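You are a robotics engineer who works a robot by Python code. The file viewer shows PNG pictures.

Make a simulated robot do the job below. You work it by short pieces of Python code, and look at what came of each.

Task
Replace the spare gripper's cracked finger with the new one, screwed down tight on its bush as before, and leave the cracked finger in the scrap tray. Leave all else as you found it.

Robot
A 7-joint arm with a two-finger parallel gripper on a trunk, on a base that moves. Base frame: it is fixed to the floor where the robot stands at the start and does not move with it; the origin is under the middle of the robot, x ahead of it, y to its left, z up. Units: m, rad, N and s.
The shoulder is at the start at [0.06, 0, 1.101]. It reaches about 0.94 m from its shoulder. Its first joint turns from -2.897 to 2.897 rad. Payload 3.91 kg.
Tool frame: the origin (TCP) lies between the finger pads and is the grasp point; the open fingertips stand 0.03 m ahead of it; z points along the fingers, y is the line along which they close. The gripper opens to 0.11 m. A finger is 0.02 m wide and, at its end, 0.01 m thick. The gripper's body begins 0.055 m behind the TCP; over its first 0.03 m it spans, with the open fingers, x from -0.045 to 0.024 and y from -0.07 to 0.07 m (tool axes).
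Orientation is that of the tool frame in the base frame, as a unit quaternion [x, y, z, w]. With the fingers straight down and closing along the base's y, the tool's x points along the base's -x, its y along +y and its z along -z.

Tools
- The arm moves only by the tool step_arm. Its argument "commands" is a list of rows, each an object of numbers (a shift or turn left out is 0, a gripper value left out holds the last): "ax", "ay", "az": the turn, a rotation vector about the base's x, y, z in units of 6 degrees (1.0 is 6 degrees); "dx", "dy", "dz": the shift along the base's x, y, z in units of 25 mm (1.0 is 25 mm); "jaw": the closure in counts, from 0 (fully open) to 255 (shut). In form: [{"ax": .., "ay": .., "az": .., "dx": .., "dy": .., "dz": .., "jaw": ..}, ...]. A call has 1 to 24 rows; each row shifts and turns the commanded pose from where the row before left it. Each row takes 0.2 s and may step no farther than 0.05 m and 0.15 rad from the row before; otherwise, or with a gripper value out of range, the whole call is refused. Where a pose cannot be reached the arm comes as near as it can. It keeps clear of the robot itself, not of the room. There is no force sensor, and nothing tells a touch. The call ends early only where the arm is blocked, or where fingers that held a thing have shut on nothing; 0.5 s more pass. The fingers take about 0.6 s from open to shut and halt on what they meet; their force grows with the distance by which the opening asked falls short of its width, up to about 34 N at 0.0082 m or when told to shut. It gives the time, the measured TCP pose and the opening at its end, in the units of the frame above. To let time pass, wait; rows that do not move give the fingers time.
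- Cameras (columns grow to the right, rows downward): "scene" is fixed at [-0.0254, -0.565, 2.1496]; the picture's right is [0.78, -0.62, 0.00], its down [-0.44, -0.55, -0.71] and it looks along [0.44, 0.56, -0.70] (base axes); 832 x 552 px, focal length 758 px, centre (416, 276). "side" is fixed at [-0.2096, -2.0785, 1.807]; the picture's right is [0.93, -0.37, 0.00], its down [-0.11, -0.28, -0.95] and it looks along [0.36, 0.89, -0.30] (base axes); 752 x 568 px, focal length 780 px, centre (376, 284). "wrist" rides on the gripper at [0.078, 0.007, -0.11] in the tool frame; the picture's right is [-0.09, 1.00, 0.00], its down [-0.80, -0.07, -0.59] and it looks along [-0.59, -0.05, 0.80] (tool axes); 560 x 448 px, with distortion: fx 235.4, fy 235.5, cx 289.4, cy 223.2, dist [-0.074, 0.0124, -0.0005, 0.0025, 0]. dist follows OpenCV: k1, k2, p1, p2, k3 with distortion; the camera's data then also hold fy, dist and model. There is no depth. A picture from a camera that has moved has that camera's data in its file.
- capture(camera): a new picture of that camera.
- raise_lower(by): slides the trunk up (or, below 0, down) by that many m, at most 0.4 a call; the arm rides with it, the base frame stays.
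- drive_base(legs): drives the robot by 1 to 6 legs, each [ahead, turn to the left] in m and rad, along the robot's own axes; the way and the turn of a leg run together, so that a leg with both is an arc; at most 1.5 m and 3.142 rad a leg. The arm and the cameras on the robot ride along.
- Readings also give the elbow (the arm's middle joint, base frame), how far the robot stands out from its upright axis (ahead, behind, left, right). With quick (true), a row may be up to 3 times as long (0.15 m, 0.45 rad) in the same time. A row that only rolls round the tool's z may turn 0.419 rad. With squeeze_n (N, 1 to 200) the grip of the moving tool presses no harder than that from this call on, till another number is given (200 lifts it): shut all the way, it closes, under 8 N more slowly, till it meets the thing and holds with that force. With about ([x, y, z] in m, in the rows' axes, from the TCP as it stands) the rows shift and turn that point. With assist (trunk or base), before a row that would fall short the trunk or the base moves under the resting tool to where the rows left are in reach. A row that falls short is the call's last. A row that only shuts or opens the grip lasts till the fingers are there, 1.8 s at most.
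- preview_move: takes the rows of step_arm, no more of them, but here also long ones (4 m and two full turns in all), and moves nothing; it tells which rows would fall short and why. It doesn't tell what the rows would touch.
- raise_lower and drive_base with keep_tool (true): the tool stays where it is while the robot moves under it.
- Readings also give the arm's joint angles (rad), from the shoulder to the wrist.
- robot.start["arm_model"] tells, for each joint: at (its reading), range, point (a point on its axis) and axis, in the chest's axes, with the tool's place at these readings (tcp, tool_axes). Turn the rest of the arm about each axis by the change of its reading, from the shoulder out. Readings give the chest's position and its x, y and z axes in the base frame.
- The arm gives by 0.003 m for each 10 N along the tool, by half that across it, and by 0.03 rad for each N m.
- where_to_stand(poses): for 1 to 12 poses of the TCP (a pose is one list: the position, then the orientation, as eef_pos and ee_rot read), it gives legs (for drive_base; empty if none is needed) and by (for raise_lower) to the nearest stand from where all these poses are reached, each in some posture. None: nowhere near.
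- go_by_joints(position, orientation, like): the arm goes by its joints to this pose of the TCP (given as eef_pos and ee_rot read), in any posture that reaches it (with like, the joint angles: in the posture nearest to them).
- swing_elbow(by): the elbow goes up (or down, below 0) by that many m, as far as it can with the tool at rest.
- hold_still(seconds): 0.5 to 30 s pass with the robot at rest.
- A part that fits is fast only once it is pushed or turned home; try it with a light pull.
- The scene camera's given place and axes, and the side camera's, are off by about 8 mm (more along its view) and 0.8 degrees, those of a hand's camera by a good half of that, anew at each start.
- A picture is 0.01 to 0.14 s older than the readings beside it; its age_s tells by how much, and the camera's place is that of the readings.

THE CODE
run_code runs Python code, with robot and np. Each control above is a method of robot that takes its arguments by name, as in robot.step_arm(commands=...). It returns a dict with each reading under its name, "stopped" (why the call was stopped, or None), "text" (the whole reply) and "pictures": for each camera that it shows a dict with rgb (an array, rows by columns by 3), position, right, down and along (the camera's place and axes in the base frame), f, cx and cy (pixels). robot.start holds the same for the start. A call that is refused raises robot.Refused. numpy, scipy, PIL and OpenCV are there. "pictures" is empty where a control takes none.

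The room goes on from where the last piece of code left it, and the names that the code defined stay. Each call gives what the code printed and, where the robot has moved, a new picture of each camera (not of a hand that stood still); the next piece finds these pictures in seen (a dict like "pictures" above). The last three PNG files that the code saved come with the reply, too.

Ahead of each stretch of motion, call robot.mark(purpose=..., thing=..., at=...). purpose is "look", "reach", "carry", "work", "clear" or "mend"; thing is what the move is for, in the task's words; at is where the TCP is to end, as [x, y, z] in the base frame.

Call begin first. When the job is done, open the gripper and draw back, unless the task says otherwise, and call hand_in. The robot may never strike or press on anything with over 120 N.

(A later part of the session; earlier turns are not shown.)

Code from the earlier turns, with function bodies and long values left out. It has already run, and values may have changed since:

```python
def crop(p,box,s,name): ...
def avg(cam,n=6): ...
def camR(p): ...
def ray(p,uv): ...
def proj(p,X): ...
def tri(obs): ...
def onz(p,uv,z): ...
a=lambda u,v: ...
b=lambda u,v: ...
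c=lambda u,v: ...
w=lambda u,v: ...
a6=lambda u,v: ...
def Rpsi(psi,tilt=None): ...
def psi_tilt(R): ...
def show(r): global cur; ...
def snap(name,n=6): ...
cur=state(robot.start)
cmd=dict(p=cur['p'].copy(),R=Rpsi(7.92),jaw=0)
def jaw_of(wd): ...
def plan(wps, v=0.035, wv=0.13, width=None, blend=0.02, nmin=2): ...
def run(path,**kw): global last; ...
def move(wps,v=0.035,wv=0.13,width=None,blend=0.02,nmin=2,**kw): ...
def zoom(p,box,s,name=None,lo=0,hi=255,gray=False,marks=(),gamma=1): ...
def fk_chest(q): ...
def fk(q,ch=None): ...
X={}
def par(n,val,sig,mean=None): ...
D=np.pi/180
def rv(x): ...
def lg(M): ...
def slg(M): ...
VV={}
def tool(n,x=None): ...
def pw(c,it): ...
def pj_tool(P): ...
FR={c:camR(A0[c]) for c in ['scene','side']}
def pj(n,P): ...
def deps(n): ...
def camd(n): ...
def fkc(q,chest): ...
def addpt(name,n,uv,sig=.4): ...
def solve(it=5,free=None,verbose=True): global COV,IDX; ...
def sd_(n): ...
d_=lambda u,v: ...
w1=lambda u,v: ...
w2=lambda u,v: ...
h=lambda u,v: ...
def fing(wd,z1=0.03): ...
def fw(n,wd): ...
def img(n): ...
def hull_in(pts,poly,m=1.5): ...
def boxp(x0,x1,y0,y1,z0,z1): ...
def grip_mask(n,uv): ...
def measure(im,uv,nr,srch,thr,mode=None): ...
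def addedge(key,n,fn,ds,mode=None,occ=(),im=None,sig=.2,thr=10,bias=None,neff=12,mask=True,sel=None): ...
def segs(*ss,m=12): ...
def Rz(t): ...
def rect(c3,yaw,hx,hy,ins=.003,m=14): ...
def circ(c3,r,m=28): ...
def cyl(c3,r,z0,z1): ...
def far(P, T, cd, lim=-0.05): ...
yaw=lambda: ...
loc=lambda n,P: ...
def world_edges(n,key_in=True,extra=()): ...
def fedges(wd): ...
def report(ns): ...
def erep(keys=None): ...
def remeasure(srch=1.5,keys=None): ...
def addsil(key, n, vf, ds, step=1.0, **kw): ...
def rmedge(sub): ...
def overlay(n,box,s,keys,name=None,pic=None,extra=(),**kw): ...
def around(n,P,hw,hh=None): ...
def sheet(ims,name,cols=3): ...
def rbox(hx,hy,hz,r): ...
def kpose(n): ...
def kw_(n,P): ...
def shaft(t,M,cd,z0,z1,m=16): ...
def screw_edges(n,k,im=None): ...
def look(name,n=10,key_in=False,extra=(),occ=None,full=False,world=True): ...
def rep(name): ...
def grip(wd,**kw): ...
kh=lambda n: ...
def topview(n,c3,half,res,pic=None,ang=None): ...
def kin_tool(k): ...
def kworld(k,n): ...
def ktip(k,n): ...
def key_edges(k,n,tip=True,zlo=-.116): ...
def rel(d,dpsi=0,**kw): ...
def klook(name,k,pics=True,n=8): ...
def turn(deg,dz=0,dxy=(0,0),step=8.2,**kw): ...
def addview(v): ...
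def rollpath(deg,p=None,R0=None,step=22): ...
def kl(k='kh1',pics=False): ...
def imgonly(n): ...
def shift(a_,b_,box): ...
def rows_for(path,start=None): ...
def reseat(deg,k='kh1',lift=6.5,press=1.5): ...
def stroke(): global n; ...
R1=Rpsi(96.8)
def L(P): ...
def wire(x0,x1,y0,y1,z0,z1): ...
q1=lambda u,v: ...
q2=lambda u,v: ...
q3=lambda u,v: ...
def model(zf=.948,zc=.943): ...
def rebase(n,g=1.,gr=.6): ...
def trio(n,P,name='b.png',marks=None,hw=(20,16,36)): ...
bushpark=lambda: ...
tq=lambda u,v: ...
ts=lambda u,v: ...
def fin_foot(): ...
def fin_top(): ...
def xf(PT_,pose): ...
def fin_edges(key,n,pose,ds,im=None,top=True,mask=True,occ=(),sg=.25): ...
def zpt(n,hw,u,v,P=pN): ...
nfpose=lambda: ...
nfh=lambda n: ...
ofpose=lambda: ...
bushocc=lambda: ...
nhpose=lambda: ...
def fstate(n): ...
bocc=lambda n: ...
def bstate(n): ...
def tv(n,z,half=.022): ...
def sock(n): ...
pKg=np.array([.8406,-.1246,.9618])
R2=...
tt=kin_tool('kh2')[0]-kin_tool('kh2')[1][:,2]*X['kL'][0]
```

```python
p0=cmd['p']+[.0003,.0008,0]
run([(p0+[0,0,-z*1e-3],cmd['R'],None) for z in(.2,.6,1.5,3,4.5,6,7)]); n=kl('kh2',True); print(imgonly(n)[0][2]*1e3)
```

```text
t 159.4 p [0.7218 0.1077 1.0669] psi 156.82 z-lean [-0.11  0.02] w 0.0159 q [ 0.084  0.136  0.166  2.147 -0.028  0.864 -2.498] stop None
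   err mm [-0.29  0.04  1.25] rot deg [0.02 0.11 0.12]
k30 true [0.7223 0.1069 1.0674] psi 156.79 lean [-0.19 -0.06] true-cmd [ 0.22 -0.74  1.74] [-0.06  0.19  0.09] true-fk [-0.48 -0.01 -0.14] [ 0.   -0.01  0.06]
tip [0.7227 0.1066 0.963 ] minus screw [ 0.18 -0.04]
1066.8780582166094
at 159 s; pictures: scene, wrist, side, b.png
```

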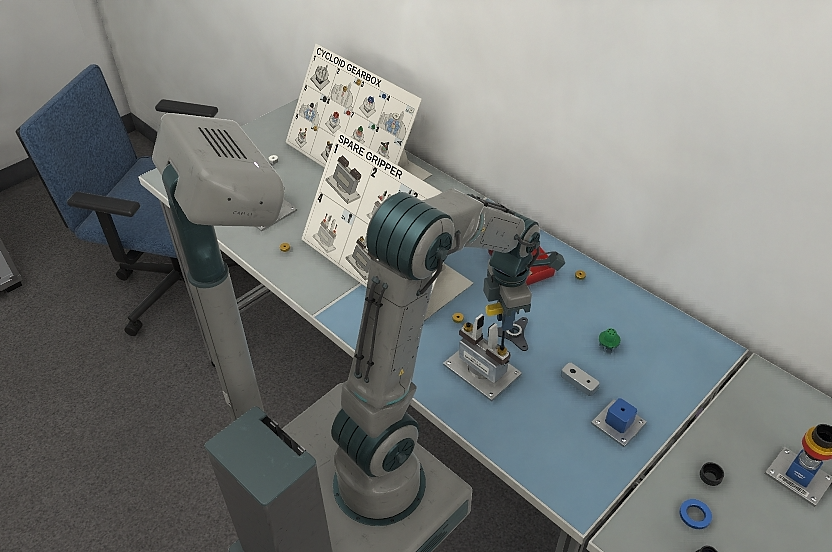

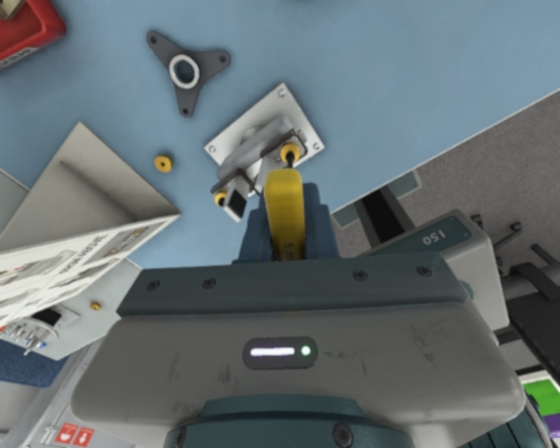

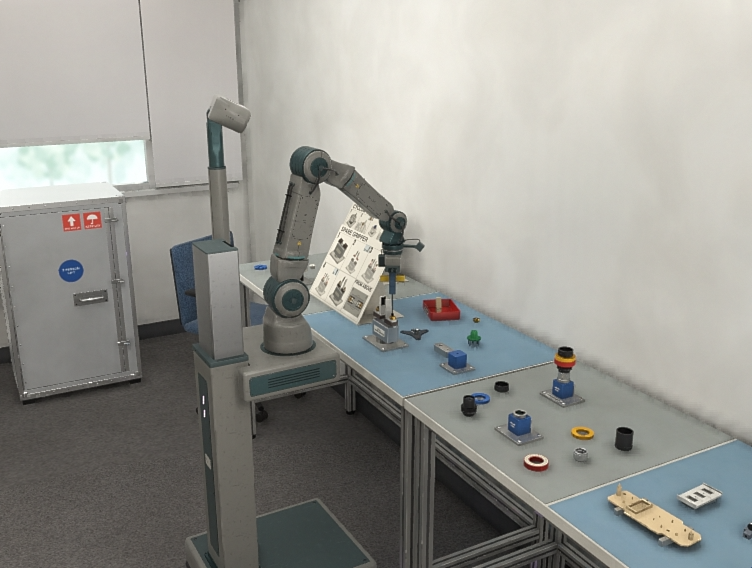

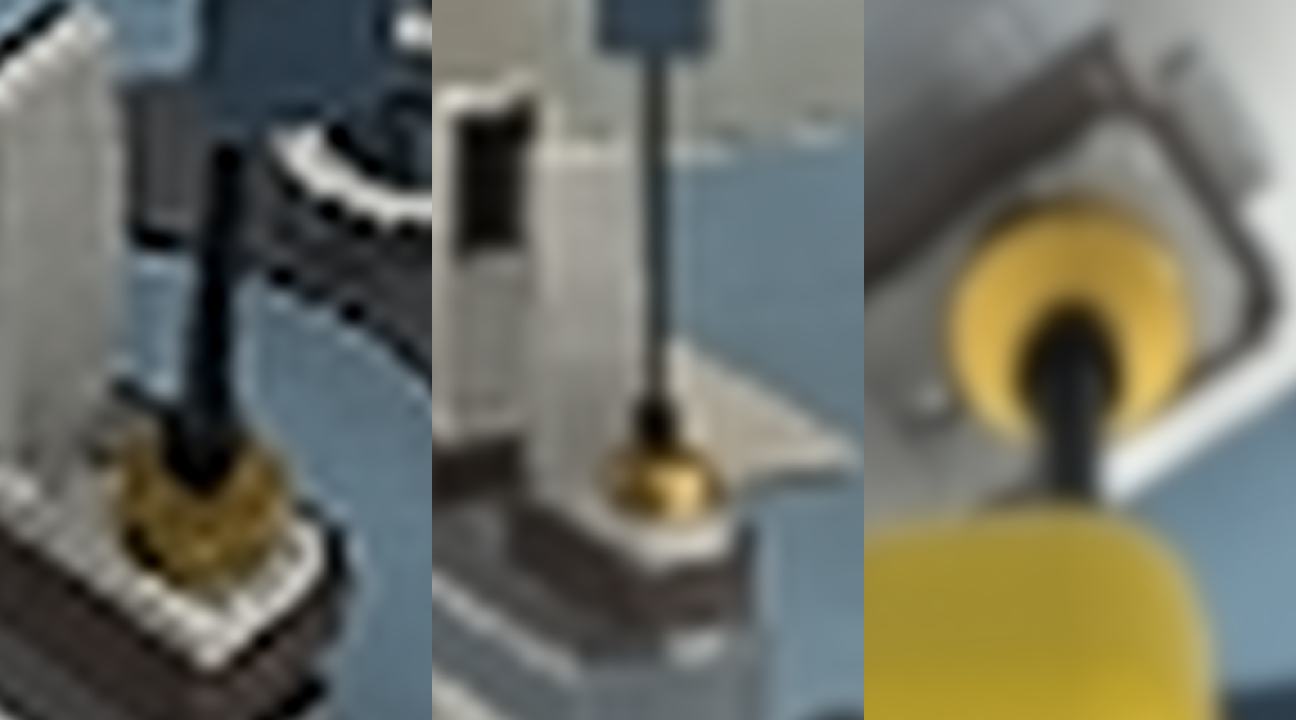

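```python
robot.mark(purpose='work',thing='tighten the screw with the hex key',at=[0.7225,0.1066,1.063])
TIP=np.array([.0007,0,.1045]); ZT=[]
def zz(): z=imgonly(n)[0][2]*1e3; ZT.append(round(z,2)); return z
zz()
turn(-151,dz=-.9); n=kl('kh2'); zz()
turn(-151,dz=-.4); n=kl('kh2',True); zz(); print(ZT)
```

```text
t 163.6 p [0.7225 0.1068 1.0671] psi 5.85 z-lean [ 0.24 -0.22] w 0.0159 q [-0.14   0.134 -0.07   2.149  0.005  0.853  0.105] stop None
   err mm [-0.93 -0.66  2.35] rot deg [-0.22 -0.24  0.14]
k31 true [0.7225 0.1075 1.0669] psi 6.20 lean [ 0.31 -0.22] true-cmd [-0.91  0.08  2.1 ] [-0.22 -0.31  0.5 ] true-fk [-1.42  0.01 -0.23] [0.04 0.05 0.42]
tip [0.7223 0.107  0.9625] minus screw [-0.25  0.37]
t 167.9 p [0.7205 0.1067 1.0672] psi -145.34 z-lean [0.33 0.1 ] w 0.0159 q [-0.443  0.141 -0.403  2.154  0.077  0.855  2.669] stop None
   err mm [-1.66 -0.29  2.85] rot deg [ 0.1  -0.33 -0.04]
k32 true [0.7217 0.1064 1.0664] psi -145.10 lean [0.16 0.2 ] true-cmd [-0.45 -0.62  2.03] [ 0.2  -0.16  0.2 ] true-fk [-0.56 -0.3  -0.43] [0.01 0.06 0.27]
tip [0.7226 0.1072 0.962 ] minus screw [0.07 0.63]
[np.float64(1066.88), np.float64(1066.67), np.float64(1066.17)]
at 168 s; pictures: scene, wrist, side, b.png
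```

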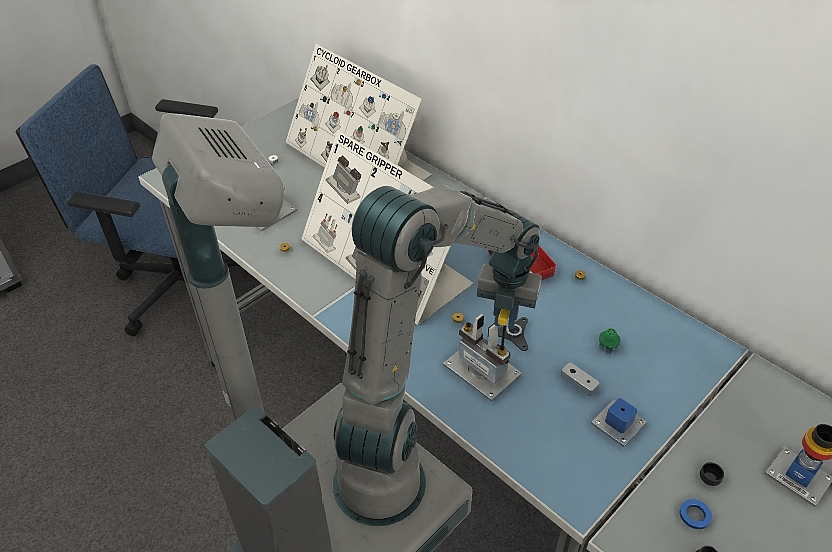

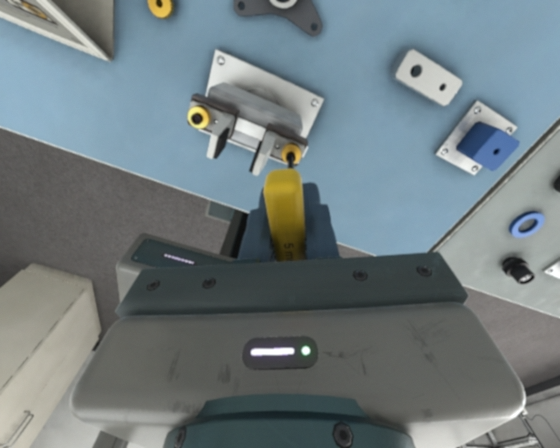

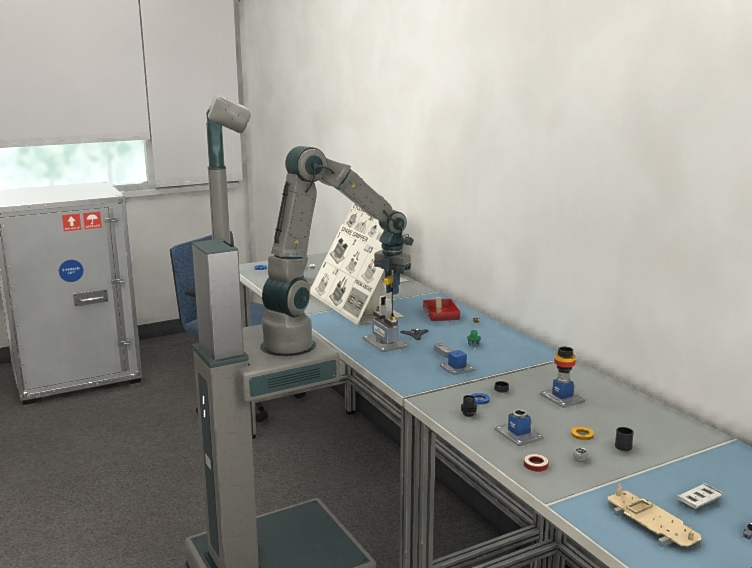

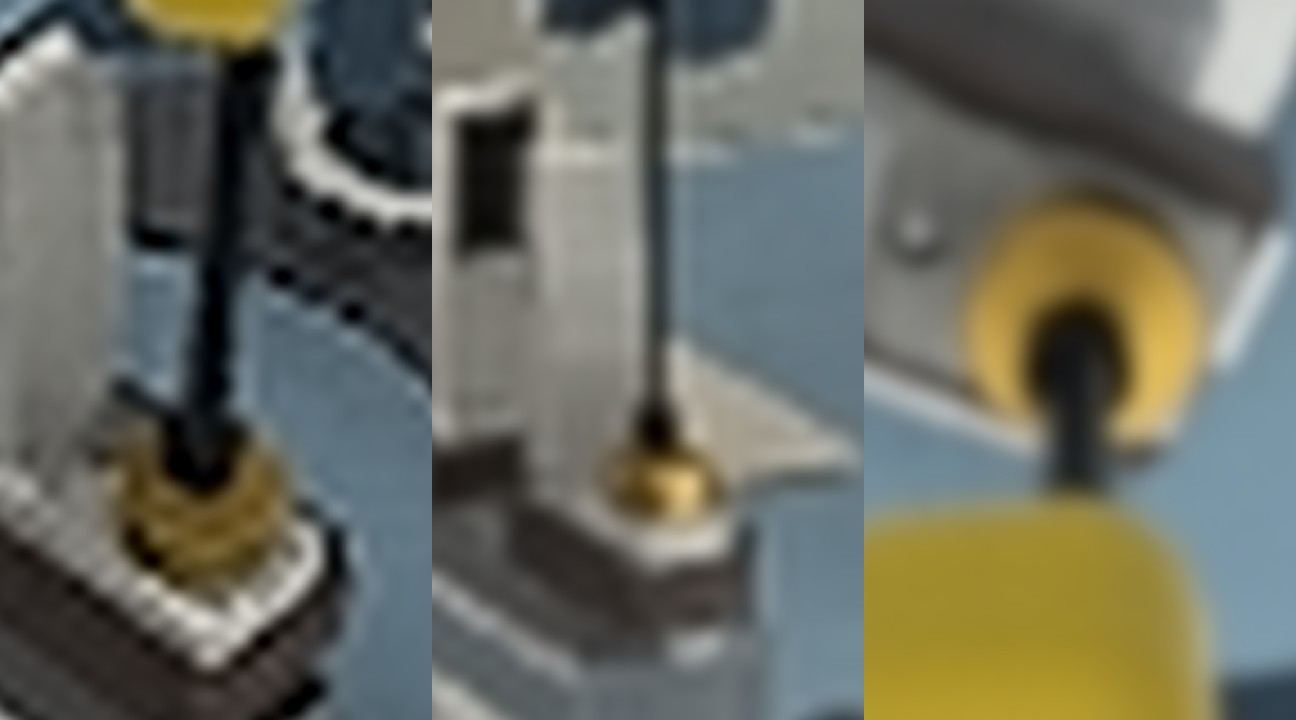

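```python
def reseat(deg,k='kh2',lift=6.3,press=1.9):
    zt=tool(n)[0][2]; up=np.r_[cmd['p'][:2],zt+lift*1e-3]
    run([((cmd['p']+up)/2,cmd['R'],None),(up,cmd['R'],None),(up,cmd['R'],None)]+rollpath(deg,up)); m=kl(k)
    e=X['scr']-ktip(k,m)[:2]; p0=cmd['p']+np.r_[.85*e,0]; ez=np.clip(tool(m)[0][2]-cmd['p'][2],-.0005,.0005)
    move([(p0+[0,0,-.0012],cmd['R']),(np.r_[p0[:2],zt-ez-press*1e-3],cmd['R'])],v=.0025); return kl(k)
def lag(): return lg(tool(n)[1]@cmd['R'].as_matrix().T)[2]/D
def tstroke():
    global n
    zb=ZT[-1]; n=reseat(302); z=zz()
    if abs(z-zb)>.9: print('NOT SEATED'); return False
    for i in range(2):
        turn(-151,dz=-.42); n=kl('kh2',True); zz()
        if last['stopped'] or abs(lag())>1.5 or cur['w']>.0166: print('RESISTANCE'); return False
    return True
tstroke() and tstroke(); print(np.array(ZT))
```

```text
t 171.9 p [0.7206 0.107  1.0719] psi 156.46 z-lean [0.02 0.11] w 0.0159 q [ 0.017  0.124  0.094  2.143 -0.014  0.873 -2.51 ] stop None
   err mm [-1.56  0.01 -0.78] rot deg [ 0.11 -0.02 -0.24]
k33 true [0.722  0.1065 1.0721] psi 156.11 lean [0.04 0.05] true-cmd [-0.2  -0.52 -0.61] [ 0.05 -0.04 -0.59] true-fk [-1.05 -0.74 -0.5 ] [ 0.05  0.07 -0.52]
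tip [0.7228 0.1063 0.9677] minus screw [ 0.24 -0.32]
t 173.2 p [0.7213 0.1068 1.0659] psi 156.46 z-lean [0.16 0.2 ] w 0.0159 q [ 0.019  0.133  0.094  2.154 -0.012  0.853 -2.508] stop None
   err mm [-0.66 -0.46  0.92] rot deg [ 0.2  -0.16 -0.24]
k34 true [0.7218 0.1068 1.066 ] psi 156.42 lean [0.14 0.17] true-cmd [-0.12 -0.41  1.06] [ 0.17 -0.14 -0.28] true-fk [-0.43  0.11 -0.05] [ 0.03 -0.06  0.09]
tip [0.7228 0.1069 0.9617] minus screw [0.3  0.29]
t 177.4 p [0.7223 0.1067 1.0647] psi 5.73 z-lean [0.34 0.02] w 0.0159 q [-0.194  0.134 -0.133  2.15   0.023  0.852  0.087] stop None
   err mm [-1.   -0.35  0.14] rot deg [ 0.02 -0.34  0.03]
k35 true [0.7222 0.1066 1.0658] psi 6.60 lean [0.3  0.01] true-cmd [-1.14 -0.46  1.21] [ 0.  -0.3  0.9] true-fk [-1.89 -0.23 -1.21] [-0.03  0.05  0.94]
tip [0.7219 0.1064 0.9614] minus screw [-0.63 -0.17]
t 181.5 p [0.7213 0.1055 1.0657] psi -145.34 z-lean [0.26 0.32] w 0.0159 q [-0.49   0.145 -0.457  2.157  0.093  0.848  2.653] stop None
   err mm [-0.72 -1.08  1.56] rot deg [ 0.32 -0.26 -0.04]
k36 true [0.7212 0.1057 1.0653] psi -144.22 lean [0.24 0.41] true-cmd [-0.78 -0.86  1.15] [ 0.41 -0.25  1.08] true-fk [-1.3  -0.83 -0.8 ] [0.01 0.17 1.22]
tip [0.7223 0.107  0.9609] minus screw [-0.25  0.38]
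t 185.4 p [0.721  0.1059 1.0699] psi 156.23 z-lean [-0.11  0.02] w 0.0159 q [-0.009  0.127  0.065  2.147 -0.01   0.869 -2.51 ] stop None
   err mm [-1.02 -0.68 -1.69] rot deg [ 0.02  0.11 -0.47]
k37 true [0.7217 0.1059 1.0701] psi 155.96 lean [-0.12 -0.05] true-cmd [-0.31 -0.64 -1.45] [-0.05  0.12 -0.74] true-fk [-0.43 -0.59 -0.53] [ 0.    0.06 -0.38]
tip [0.7222 0.1056 0.9658] minus screw [-0.31 -1.02]
t 186.6 p [0.7209 0.1067 1.0661] psi 156.57 z-lean [0.02 0.11] w 0.0159 q [-0.009  0.136  0.066  2.152 -0.009  0.853 -2.515] stop None
   err mm [-1.39 -0.75  2.21] rot deg [ 0.11 -0.02 -0.13]
k38 true [0.7222 0.1072 1.0658] psi 156.62 lean [0.02 0.06] true-cmd [-0.04 -0.27  1.86] [ 0.06 -0.02 -0.08] true-fk [-0.41 -0.13 -0.18] [ 0.    0.01 -0.02]
tip [0.723  0.107  0.9614] minus screw [0.49 0.43]
t 190.9 p [0.7229 0.1062 1.0649] psi 5.73 z-lean [0.22 0.13] w 0.0159 q [-0.225  0.141 -0.166  2.149  0.031  0.853  0.079] stop None
   err mm [-0.72 -1.04  1.43] rot deg [ 0.13 -0.22  0.03]
k39 true [0.723  0.1066 1.0654] psi 5.85 lean [ 0.02 -0.04] true-cmd [-0.58 -0.65  1.92] [-0.04 -0.02  0.15] true-fk [-0.93 -0.73  0.01] [-0.04 -0.03  0.13]
tip [0.7223 0.1064 0.961 ] minus screw [-0.24 -0.25]
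t 195.0 p [0.7212 0.1075 1.0646] psi -145.56 z-lean [0. 0.] w 0.0159 q [-0.545  0.155 -0.513  2.152  0.101  0.857  2.649] stop None
   err mm [-1.15  0.73  1.55] rot deg [-0.    0.   -0.26]
k40 true [0.7219 0.1066 1.0644] psi -144.87 lean [-0.02  0.06] true-cmd [-0.48 -0.17  1.37] [0.06 0.02 0.43] true-fk [-0.7  -0.74 -0.67] [0.06 0.02 0.64]
tip [0.7224 0.1072 0.9601] minus screw [-0.1   0.63]
[1066.88 1066.67 1066.17 1065.93 1065.8  1065.18 1065.34 1065.23 1064.34]
at 195 s; pictures: scene, wrist, side, b.png
```

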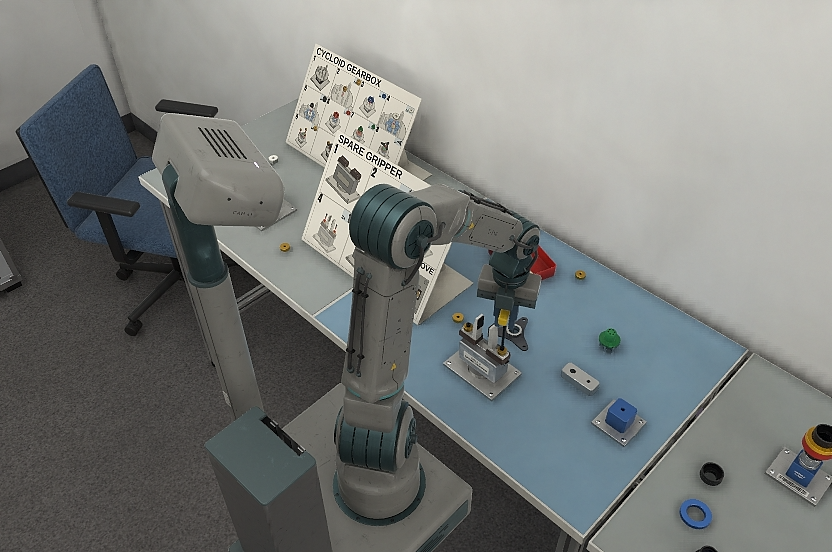

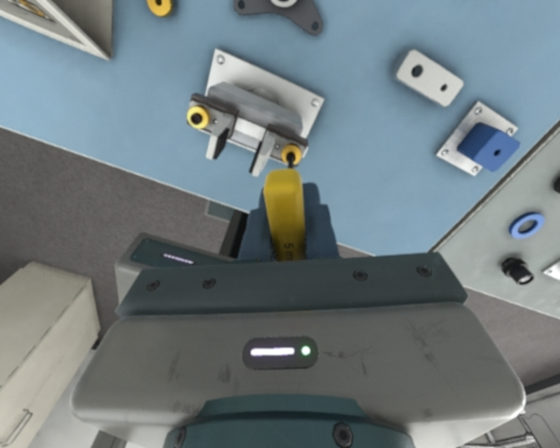

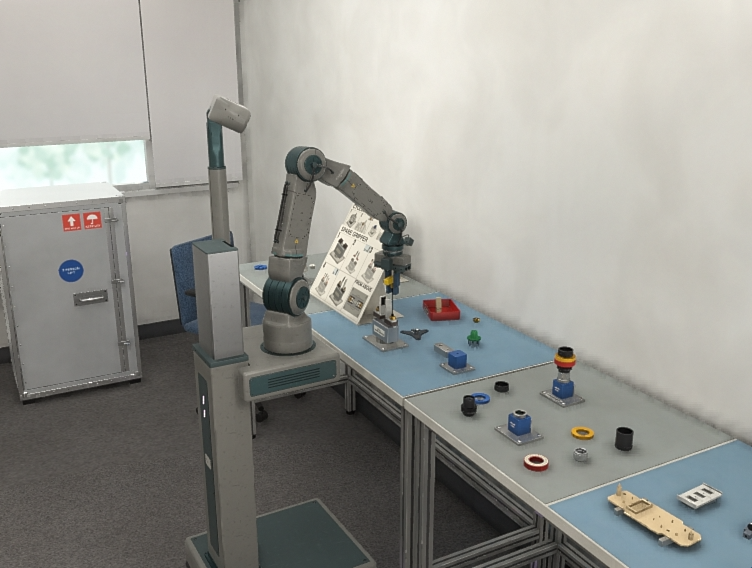

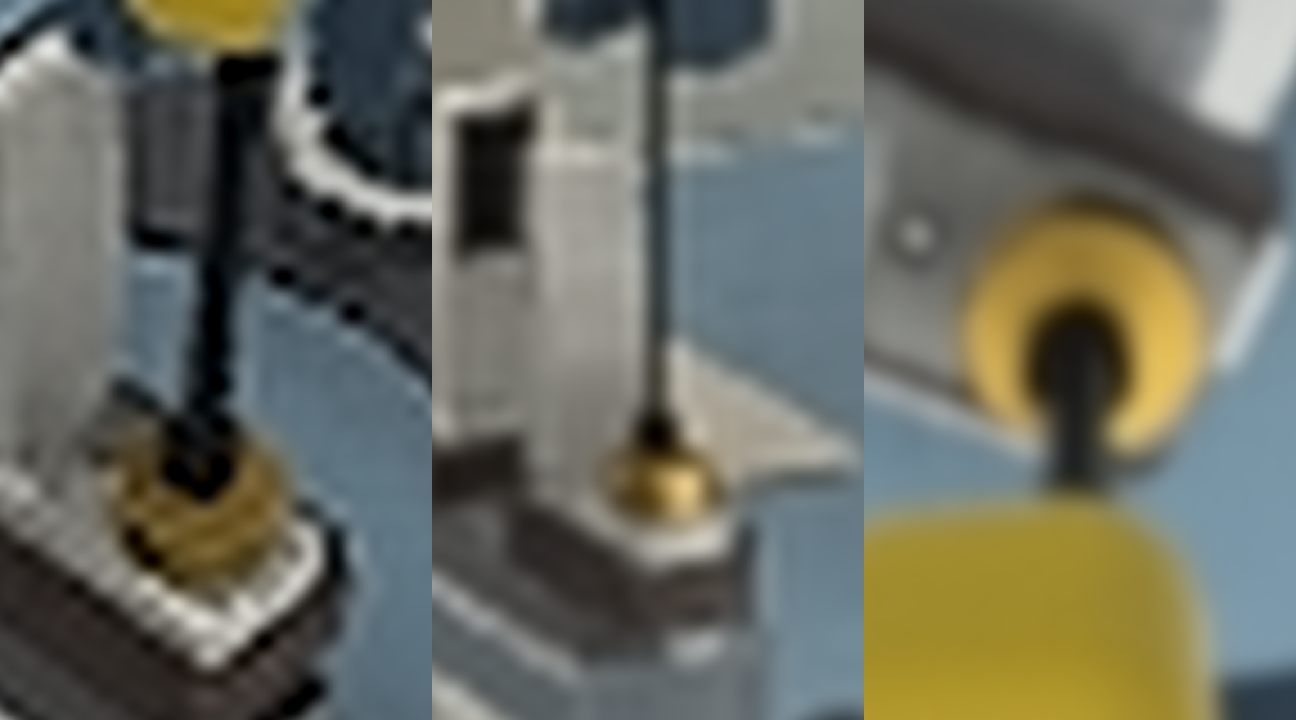

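```python
if tstroke():
    zb=ZT[-1]; n=reseat(302,lift=6.8); zz()
print(np.array(ZT))
```

```text
t 199.2 p [0.7222 0.1059 1.0699] psi 156.23 z-lean [0.14 0.09] w 0.0159 q [-0.035  0.127  0.035  2.15  -0.003  0.862 -2.519] stop None
   err mm [-0.15 -0.87 -0.81] rot deg [ 0.09 -0.14 -0.47]
k41 true [0.7217 0.1056 1.0691] psi 156.15 lean [0.06 0.07] true-cmd [-0.63 -1.18 -1.64] [ 0.07 -0.06 -0.55] true-fk [-0.71 -0.56 -0.25] [-0.01  0.07 -0.23]
tip [0.7226 0.1055 0.9647] minus screw [ 0.04 -1.14]
t 200.3 p [0.721  0.1077 1.0655] psi 156.10 z-lean [0.16 0.2 ] w 0.0159 q [-0.037  0.136  0.037  2.154 -0.002  0.848 -2.513] stop None
   err mm [-1.31 -0.05  2.49] rot deg [ 0.2  -0.16 -0.6 ]
k42 true [0.722  0.1072 1.0648] psi 156.13 lean [0.14 0.14] true-cmd [-0.32 -0.56  1.82] [ 0.14 -0.14 -0.57] true-fk [-0.72 -0.72 -0.16] [-0.03  0.03 -0.09]
tip [0.723  0.1072 0.9605] minus screw [0.45 0.57]
t 204.5 p [0.7228 0.1072 1.0638] psi 5.27 z-lean [ 0.24 -0.33] w 0.0159 q [-0.337  0.147 -0.283  2.15   0.047  0.848  0.072] stop None
   err mm [-0.85 -0.34  1.21] rot deg [-0.33 -0.25 -0.43]
k43 true [0.7228 0.1075 1.0643] psi 5.82 lean [ 0.2  -0.27] true-cmd [-0.9  -0.06  1.66] [-0.27 -0.2   0.12] true-fk [-1.56 -0.11 -0.14] [ 0.03 -0.02  0.52]
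tip [0.7223 0.1068 0.9599] minus screw [-0.21  0.22]
t 208.7 p [0.722  0.106  1.0644] psi -145.34 z-lean [0.11 0.03] w 0.0159 q [-0.581  0.161 -0.555  2.155  0.115  0.852  2.632] stop None
   err mm [-0.38 -1.07  2.23] rot deg [ 0.03 -0.11 -0.04]
k44 true [0.7219 0.1062 1.0638] psi -144.60 lean [0.04 0.18] true-cmd [-0.45 -0.88  1.61] [ 0.18 -0.05  0.7 ] true-fk [ 0.42  0.91 -0.82] [ 0.08 -0.02  0.79]
tip [0.7226 0.107  0.9594] minus screw [0.07 0.42]
t 212.7 p [0.7217 0.1071 1.0692] psi 156.10 z-lean [-0.02 -0.11] w 0.0159 q [-0.145  0.131 -0.079  2.147  0.012  0.866 -2.527] stop None
   err mm [-0.68  0.03 -1.39] rot deg [-0.11  0.02 -0.6 ]
k45 true [0.7221 0.1067 1.0694] psi 156.13 lean [-0.04 -0.11] true-cmd [-0.33 -0.36 -1.2 ] [-0.11  0.04 -0.57] true-fk [ 0.3   1.39 -0.42] [ 0.04 -0.05  0.03]
tip [0.7227 0.1063 0.965 ] minus screw [ 0.19 -0.35]
t 213.7 p [0.72   0.1085 1.0646] psi 155.99 z-lean [0.27 0.18] w 0.0159 q [-0.143  0.136 -0.079  2.157  0.017  0.843 -2.529] stop None
   err mm [-2.22  1.13  2.21] rot deg [ 0.18 -0.27 -0.71]
k46 true [0.7213 0.1069 1.0638] psi 155.89 lean [0.29 0.12] true-cmd [-0.88 -0.42  1.46] [ 0.13 -0.29 -0.81] true-fk [-0.72  1.59 -1.4 ] [ 0.01  0.03 -0.01]
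tip [0.7226 0.1069 0.9595] minus screw [0.08 0.3 ]
[1066.88 1066.67 1066.17 1065.93 1065.8  1065.18 1065.34 1065.23 1064.34 1064.22 1064.22 1063.58 1063.38]
at 214 s; pictures: scene, wrist, side, b.png
```

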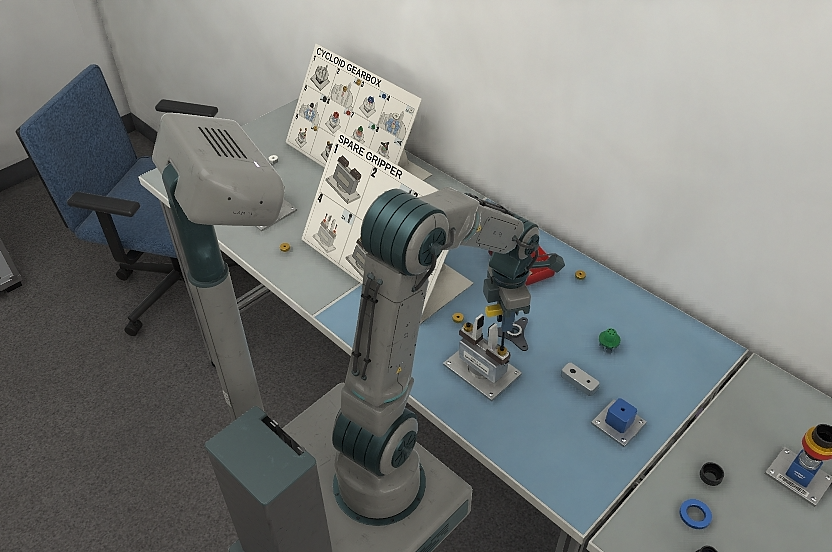

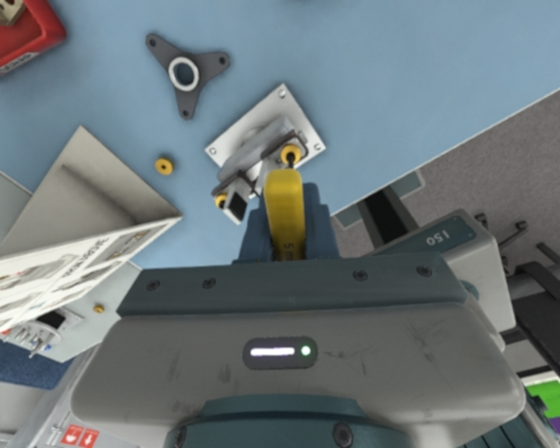

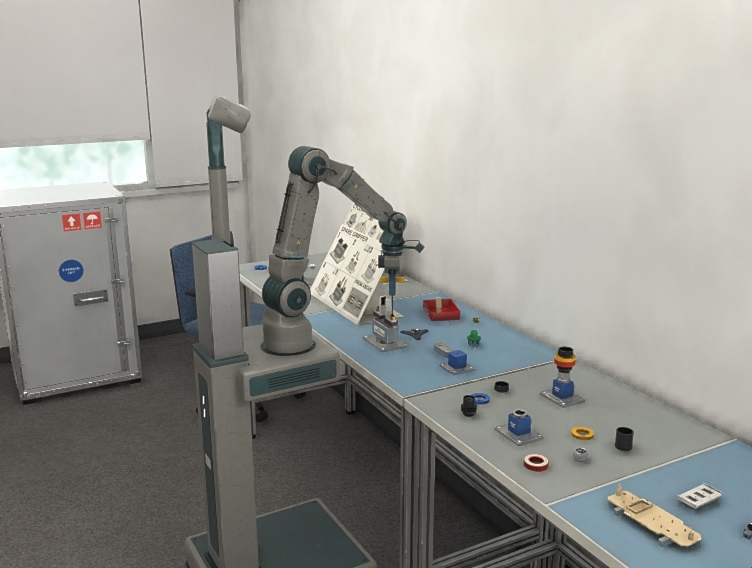

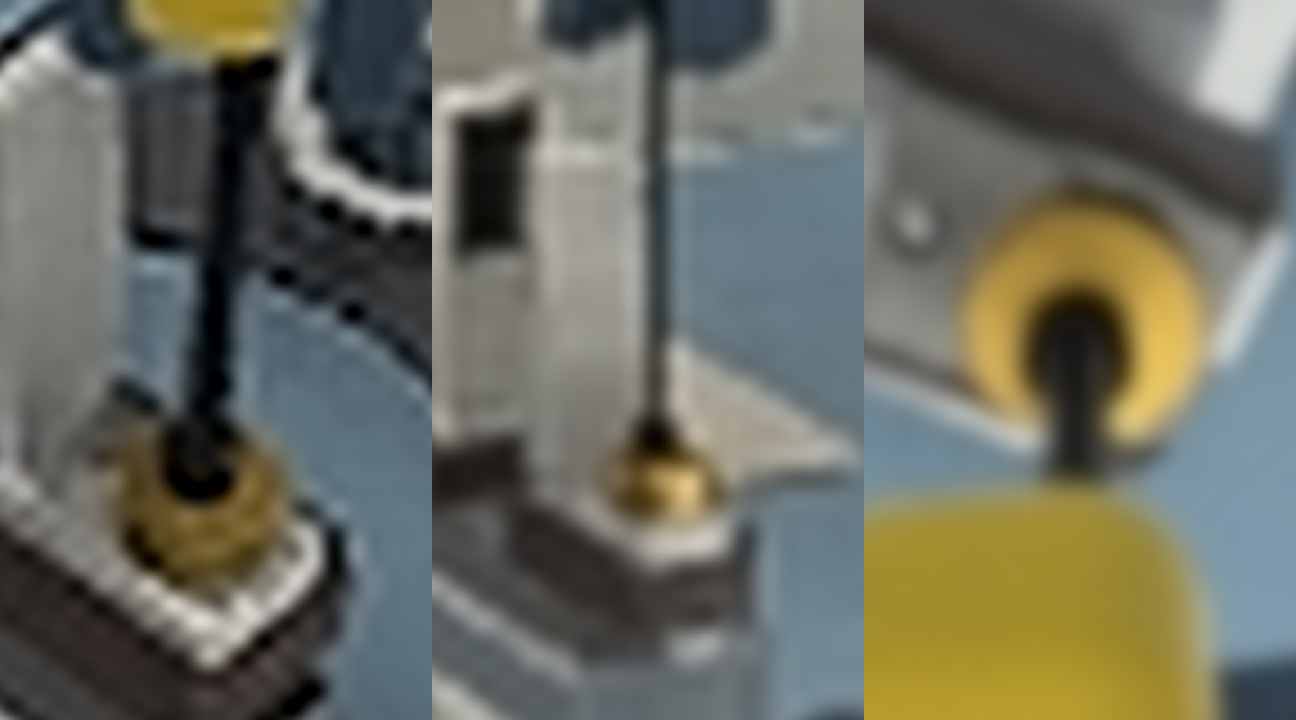

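```python
def hpos(n):
    im=img(n); rows=np.arange(184,196)+.5
    l=measure(im,np.c_[np.full(12,264.5),rows],np.tile([1.,0],(12,1)),14,5,[1,.4,-1]); r=measure(im,np.c_[np.full(12,302.5),rows],np.tile([1.,0],(12,1)),14,5,[-1,-.4,1])
    return round(float(np.nanmedian(l)+np.nanmedian(r))/2,2)
H0=hpos(n); print('handle',[hpos('k%d'%i) for i in (2,3,4,5,30,31,32,43,44,46)])
tot=0
for d in [140,25,20,15,15,12,12,10,10,10,10,10,10]:
    turn(-d,dz=-d/360-(.5 if tot==0 else 0),step=8.2 if d>50 else 5); tot+=d; n=kl('kh2',True); zz()
    print('>>> total',tot,'lag %.2f'%lag(),'w',cur['w'],'handle',hpos(n),'z',ZT[-1])
    if last['stopped'] or abs(lag())>1.4 or cur['w']>.0163 or abs(hpos(n)-H0)>1.2: print('RESISTANCE'); break
```

```text
handle [-0.35, -0.37, -0.32, -0.3, -0.13, -0.23, -0.24, -0.34, -0.25, -0.23]
t 217.8 p [0.7228 0.106  1.0638] psi 16.33 z-lean [0.23 0.03] w 0.0159 q [-0.337  0.147 -0.288  2.152  0.056  0.846 -0.131] stop None
   err mm [-0.74 -1.3   2.3 ] rot deg [ 0.03 -0.23 -0.37]
k47 true [0.7229 0.1062 1.0636] psi 16.52 lean [0.11 0.06] true-cmd [-0.65 -1.14  2.1 ] [ 0.06 -0.11 -0.18] true-fk [-0.64  0.79 -0.79] [0.03 0.03 0.22]
tip [0.7223 0.106  0.9592] minus screw [-0.2  -0.63]
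>>> total 140 lag -0.18 w 0.0159 handle -0.28 z 1063.35
t 219.1 p [0.7225 0.106  1.0637] psi -8.60 z-lean [ 0.22 -0.13] w 0.0159 q [-0.375  0.147 -0.33   2.154  0.059  0.845  0.298] stop None
   err mm [-1.06 -1.    2.27] rot deg [-0.13 -0.22 -0.3 ]
k48 true [0.7225 0.1066 1.0634] psi -7.37 lean [ 0.19 -0.12] true-cmd [-1.01 -0.39  2.01] [-0.12 -0.19  0.93] true-fk [-0.36  2.11 -1.03] [0.03 0.05 1.23]
tip [0.7221 0.1064 0.9591] minus screw [-0.45 -0.19]
>>> total 165 lag 0.93 w 0.0159 handle -0.29 z 1063.26
t 220.3 p [0.7222 0.1063 1.0619] psi -28.82 z-lean [0. 0.] w 0.0159 q [-0.405  0.152 -0.363  2.15   0.073  0.852  0.641] stop None
   err mm [-1.28 -0.46  0.53] rot deg [ 0.   -0.   -0.52]
k49 true [0.723  0.106  1.0633] psi -28.43 lean [-0.06 -0.03] true-cmd [-0.51 -0.81  1.97] [-0.03  0.06 -0.13] true-fk [-0.21  0.77 -1.06] [-0.08 -0.06  0.5 ]
tip [0.7221 0.1062 0.959 ] minus screw [-0.41 -0.4 ]
>>> total 185 lag -0.13 w 0.0159 handle -0.25 z 1063.26
t 221.5 p [0.7217 0.1062 1.0619] psi -43.69 z-lean [ 0.11 -0.04] w 0.0159 q [-0.504  0.157 -0.473  2.154  0.094  0.85   0.876] stop None
   err mm [-1.68 -0.42  0.57] rot deg [-0.04 -0.11 -0.39]
k50 true [0.7226 0.1064 1.0635] psi -43.46 lean [0.11 0.02] true-cmd [-0.75 -0.18  2.13] [ 0.02 -0.11 -0.16] true-fk [ 0.39  2.44 -0.15] [ 0.05 -0.15  0.29]
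tip [0.7222 0.107  0.9591] minus screw [-0.33  0.35]
>>> total 200 lag -0.16 w 0.0159 handle -0.27 z 1063.53
t 222.4 p [0.721  0.1049 1.0633] psi -58.82 z-lean [0.31 0.09] w 0.0159 q [-0.531  0.155 -0.499  2.157  0.099  0.845  1.133] stop None
   err mm [-2.23 -1.6   2.01] rot deg [ 0.09 -0.31 -0.52]
k51 true [0.7217 0.1058 1.0635] psi -58.10 lean [0.28 0.12] true-cmd [-1.5  -0.73  2.25] [ 0.12 -0.28  0.2 ] true-fk [-0.29  0.73 -0.55] [0.05 0.01 0.51]
tip [0.7218 0.1066 0.9592] minus screw [-0.77  0.02]
>>> total 215 lag 0.20 w 0.0159 handle -0.26 z 1063.37
t 223.4 p [0.723  0.1059 1.0644] psi -70.62 z-lean [-0.16 -0.03] w 0.0159 q [-0.55   0.164 -0.522  2.149  0.108  0.857  1.333] stop None
   err mm [-0.1  -0.54  3.14] rot deg [-0.03  0.16 -0.32]
k52 true [0.7229 0.106  1.0636] psi -70.46 lean [-0.28  0.03] true-cmd [-0.19 -0.46  2.32] [ 0.03  0.28 -0.16] true-fk [-0.11  0.84 -0.4 ] [0.05 0.03 0.12]
tip [0.7221 0.1068 0.9592] minus screw [-0.46  0.15]
>>> total 227 lag -0.16 w 0.0159 handle -0.3 z 1063.36
t 224.4 p [0.7218 0.1071 1.0635] psi -82.54 z-lean [0.15 0.17] w 0.0159 q [-0.571  0.161 -0.545  2.155  0.112  0.848  1.538] stop None
   err mm [-1.16  0.7   2.28] rot deg [ 0.17 -0.15 -0.24]
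k53 true [0.722  0.106  1.0633] psi -82.00 lean [0.07 0.14] true-cmd [-0.93 -0.43  2.12] [ 0.14 -0.07  0.3 ] true-fk [-0.41  1.23 -0.58] [0.05 0.12 0.6 ]
tip [0.722 0.107 0.959] minus screw [-0.56  0.39]
>>> total 239 lag 0.30 w 0.0159 handle -0.27 z 1063.26
t 225.1 p [0.7218 0.1075 1.0635] psi -92.84 z-lean [ 0.16 -0.17] w 0.0159 q [-0.592  0.162 -0.565  2.154  0.113  0.852  1.714] stop None
   err mm [-1.04  1.1   2.31] rot deg [-0.17 -0.16 -0.54]
k54 true [0.7221 0.1064 1.0633] psi -92.06 lean [ 0.04 -0.02] true-cmd [-0.7  -0.03  2.09] [-0.03 -0.04  0.24] true-fk [ 0.07  0.9  -1.18] [0.03 0.06 0.59]
tip [0.7222 0.1071 0.9589] minus screw [-0.37  0.51]
>>> total 249 lag 0.24 w 0.0159 handle -0.26 z 1063.27
t 225.8 p [0.7215 0.1076 1.0635] psi -102.50 z-lean [ 0.22 -0.27] w 0.0159 q [-0.611  0.162 -0.585  2.157  0.117  0.85   1.883] stop None
   err mm [-1.22  1.19  2.33] rot deg [-0.27 -0.22 -0.2 ]
k55 true [0.7217 0.1069 1.0627] psi -102.29 lean [ 0.12 -0.01] true-cmd [-1.    0.49  1.51] [-0.01 -0.12  0.01] true-fk [ 0.24  1.31 -1.54] [0.03 0.04 0.24]
tip [0.722  0.1077 0.9583] minus screw [-0.51  1.06]
>>> total 259 lag 0.01 w 0.0159 handle -0.3 z 1062.83
t 226.7 p [0.7214 0.1064 1.0638] psi -112.59 z-lean [-0.1  -0.06] w 0.0159 q [-0.627  0.169 -0.606  2.152  0.124  0.855  2.049] stop None
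   err mm [-1.2  -0.05  2.66] rot deg [-0.06  0.1  -0.29]
k56 true [0.7221 0.1064 1.0631] psi -112.42 lean [-0.12 -0.03] true-cmd [-0.49 -0.07  1.99] [-0.03  0.12 -0.12] true-fk [-0.32  1.53 -0.94] [0.11 0.09 0.14]
tip [0.7221 0.1071 0.9588] minus screw [-0.41  0.48]
>>> total 269 lag -0.12 w 0.0159 handle -0.35 z 1062.97
t 227.5 p [0.721  0.1063 1.0638] psi -122.51 z-lean [0. 0.] w 0.0159 q [-0.646  0.168 -0.627  2.157  0.129  0.852  2.218] stop None
   err mm [-1.49 -0.21  2.69] rot deg [-0.   -0.   -0.21]
k57 true [0.7219 0.1064 1.0632] psi -121.83 lean [0.04 0.05] true-cmd [-0.56 -0.08  2.06] [ 0.05 -0.04  0.47] true-fk [ 0.37  1.72 -0.5 ] [ 0.12 -0.01  0.73]
tip [0.7224 0.1072 0.9588] minus screw [-0.18  0.61]
>>> total 279 lag 0.47 w 0.0159 handle -0.37 z 1063.0
t 228.3 p [0.7214 0.1062 1.0638] psi -132.35 z-lean [-0.2   0.16] w 0.0159 q [-0.663  0.173 -0.648  2.152  0.141  0.859  2.379] stop None
   err mm [-0.99 -0.38  2.72] rot deg [ 0.16  0.2  -0.05]
k58 true [0.7222 0.1062 1.0632] psi -132.22 lean [-0.2   0.15] true-cmd [-0.19 -0.39  2.15] [0.15 0.2  0.08] true-fk [ 0.05  1.04 -1.04] [0.03 0.02 0.19]
tip [0.7223 0.1071 0.9589] minus screw [-0.22  0.48]
>>> total 289 lag 0.08 w 0.0159 handle -0.38 z 1063.07
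t 229.2 p [0.7212 0.1066 1.0638] psi -142.44 z-lean [-0.11 -0.04] w 0.0159 q [-0.684  0.176 -0.67   2.154  0.143  0.857  2.553] stop None
   err mm [-1.11 -0.07  2.74] rot deg [-0.04  0.11 -0.14]
k59 true [0.722  0.1066 1.063 ] psi -142.27 lean [-0.11  0.  ] true-cmd [-0.36 -0.08  1.94] [0.   0.11 0.03] true-fk [ 0.21  1.72 -0.59] [ 0.09 -0.03  0.23]
tip [0.7223 0.1071 0.9586] minus screw [-0.21  0.52]
>>> total 299 lag 0.03 w 0.0159 handle -0.38 z 1062.79
at 229 s; pictures: scene, wrist, side, b.png
```

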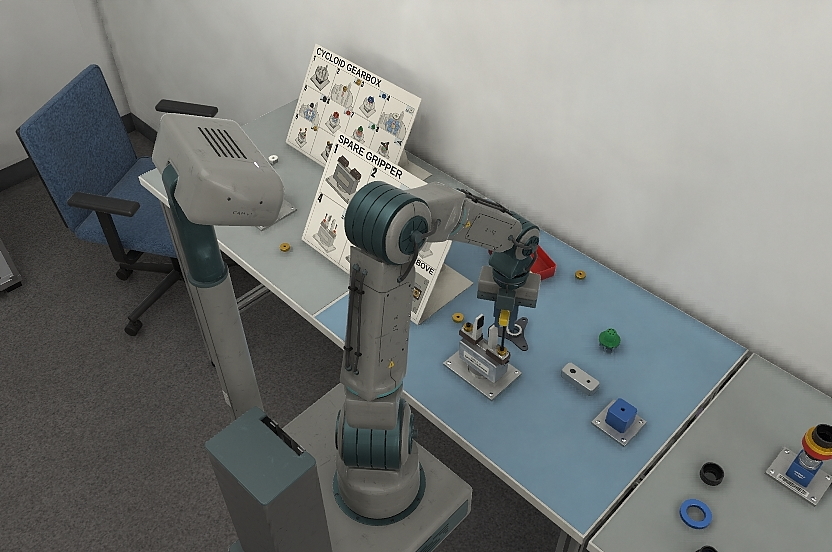

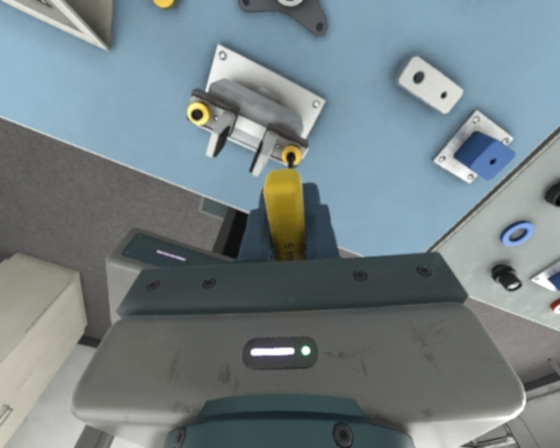

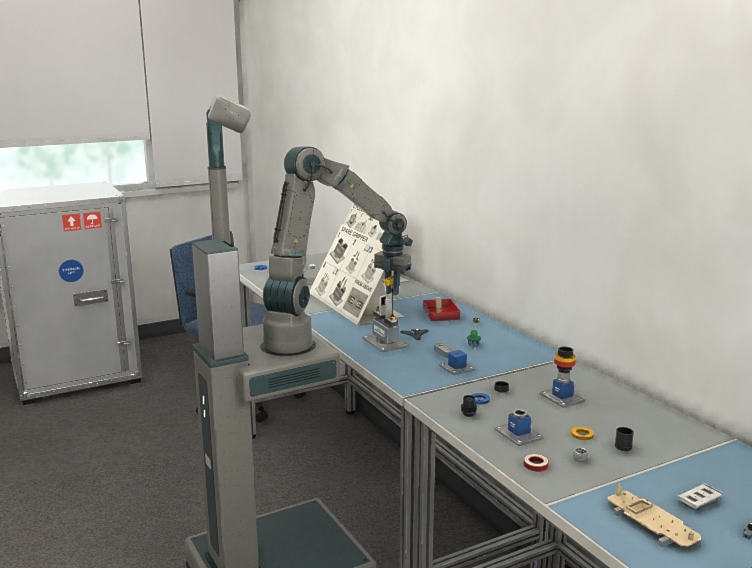

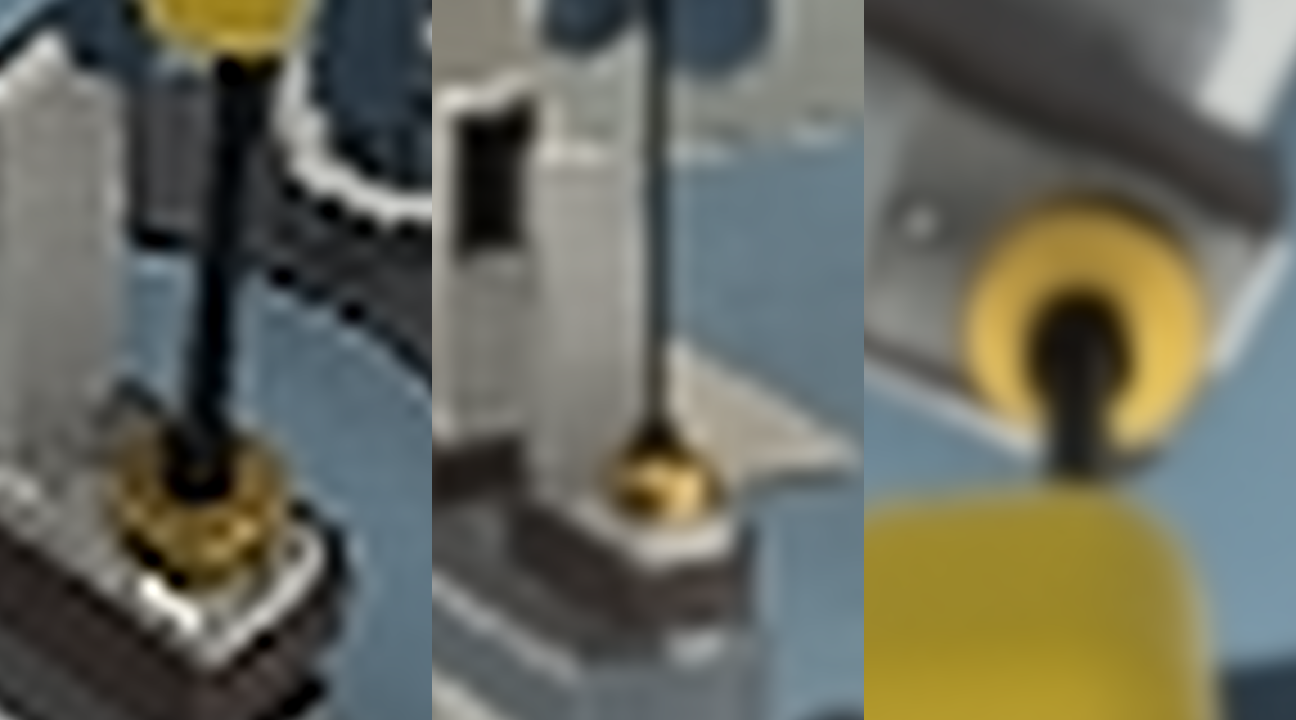

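```python
print(last['text'])
ns=['k2','k44','k50','k53','k55','k56','k57','k58','k59']
sheet([zoom(VV[m]['scene'],around('scene',loc('gp',[0,-.036,.968])[0],16,22),9) for m in ns]+[zoom(VV['k59']['side'],around('side',loc('gp',[0,-.036,.968])[0],16,22),9)],'a.png',5)
def tv2(m,z=.9473): 
    z_=topview(m,loc('gp',[0,-.036,z])[0],.03,.00014); return (np.clip(z_/230,0,1)**.8*255).astype(np.uint8)
sheet([tv2(m) for m in ['k2','k32','k44','k57','k58','k59']],'b.png')
```

```text
time: 229.2
eef_pos: [0.7212, 0.1066, 1.0638]
ee_rot: [0.947, 0.322, -0.001, 0.0]
width: 0.0159
joint angles: [-0.684, 0.176, -0.67, 2.154, 0.143, 0.857, 2.553]
elbow: [0.4328, 0.0838, 1.4687]
joints allow a turn about the tool's z of: [1.396, -5.76]
trunk travel left (down, up): [-0.546, 0.064]
robot x, y, heading: [0.2946, 0.0189, 0.136]
stands out: [0.534, 0.25, 0.258, 0.258]
chest position: [0.2923, 0.0195, 1.1015]
chest axes: [[0.9904, 0.1381, 0.0003], [-0.1381, 0.9904, -0.0001], [-0.0003, 0.0001, 1.0]]
at 229 s; pictures: a.png, b.png
```

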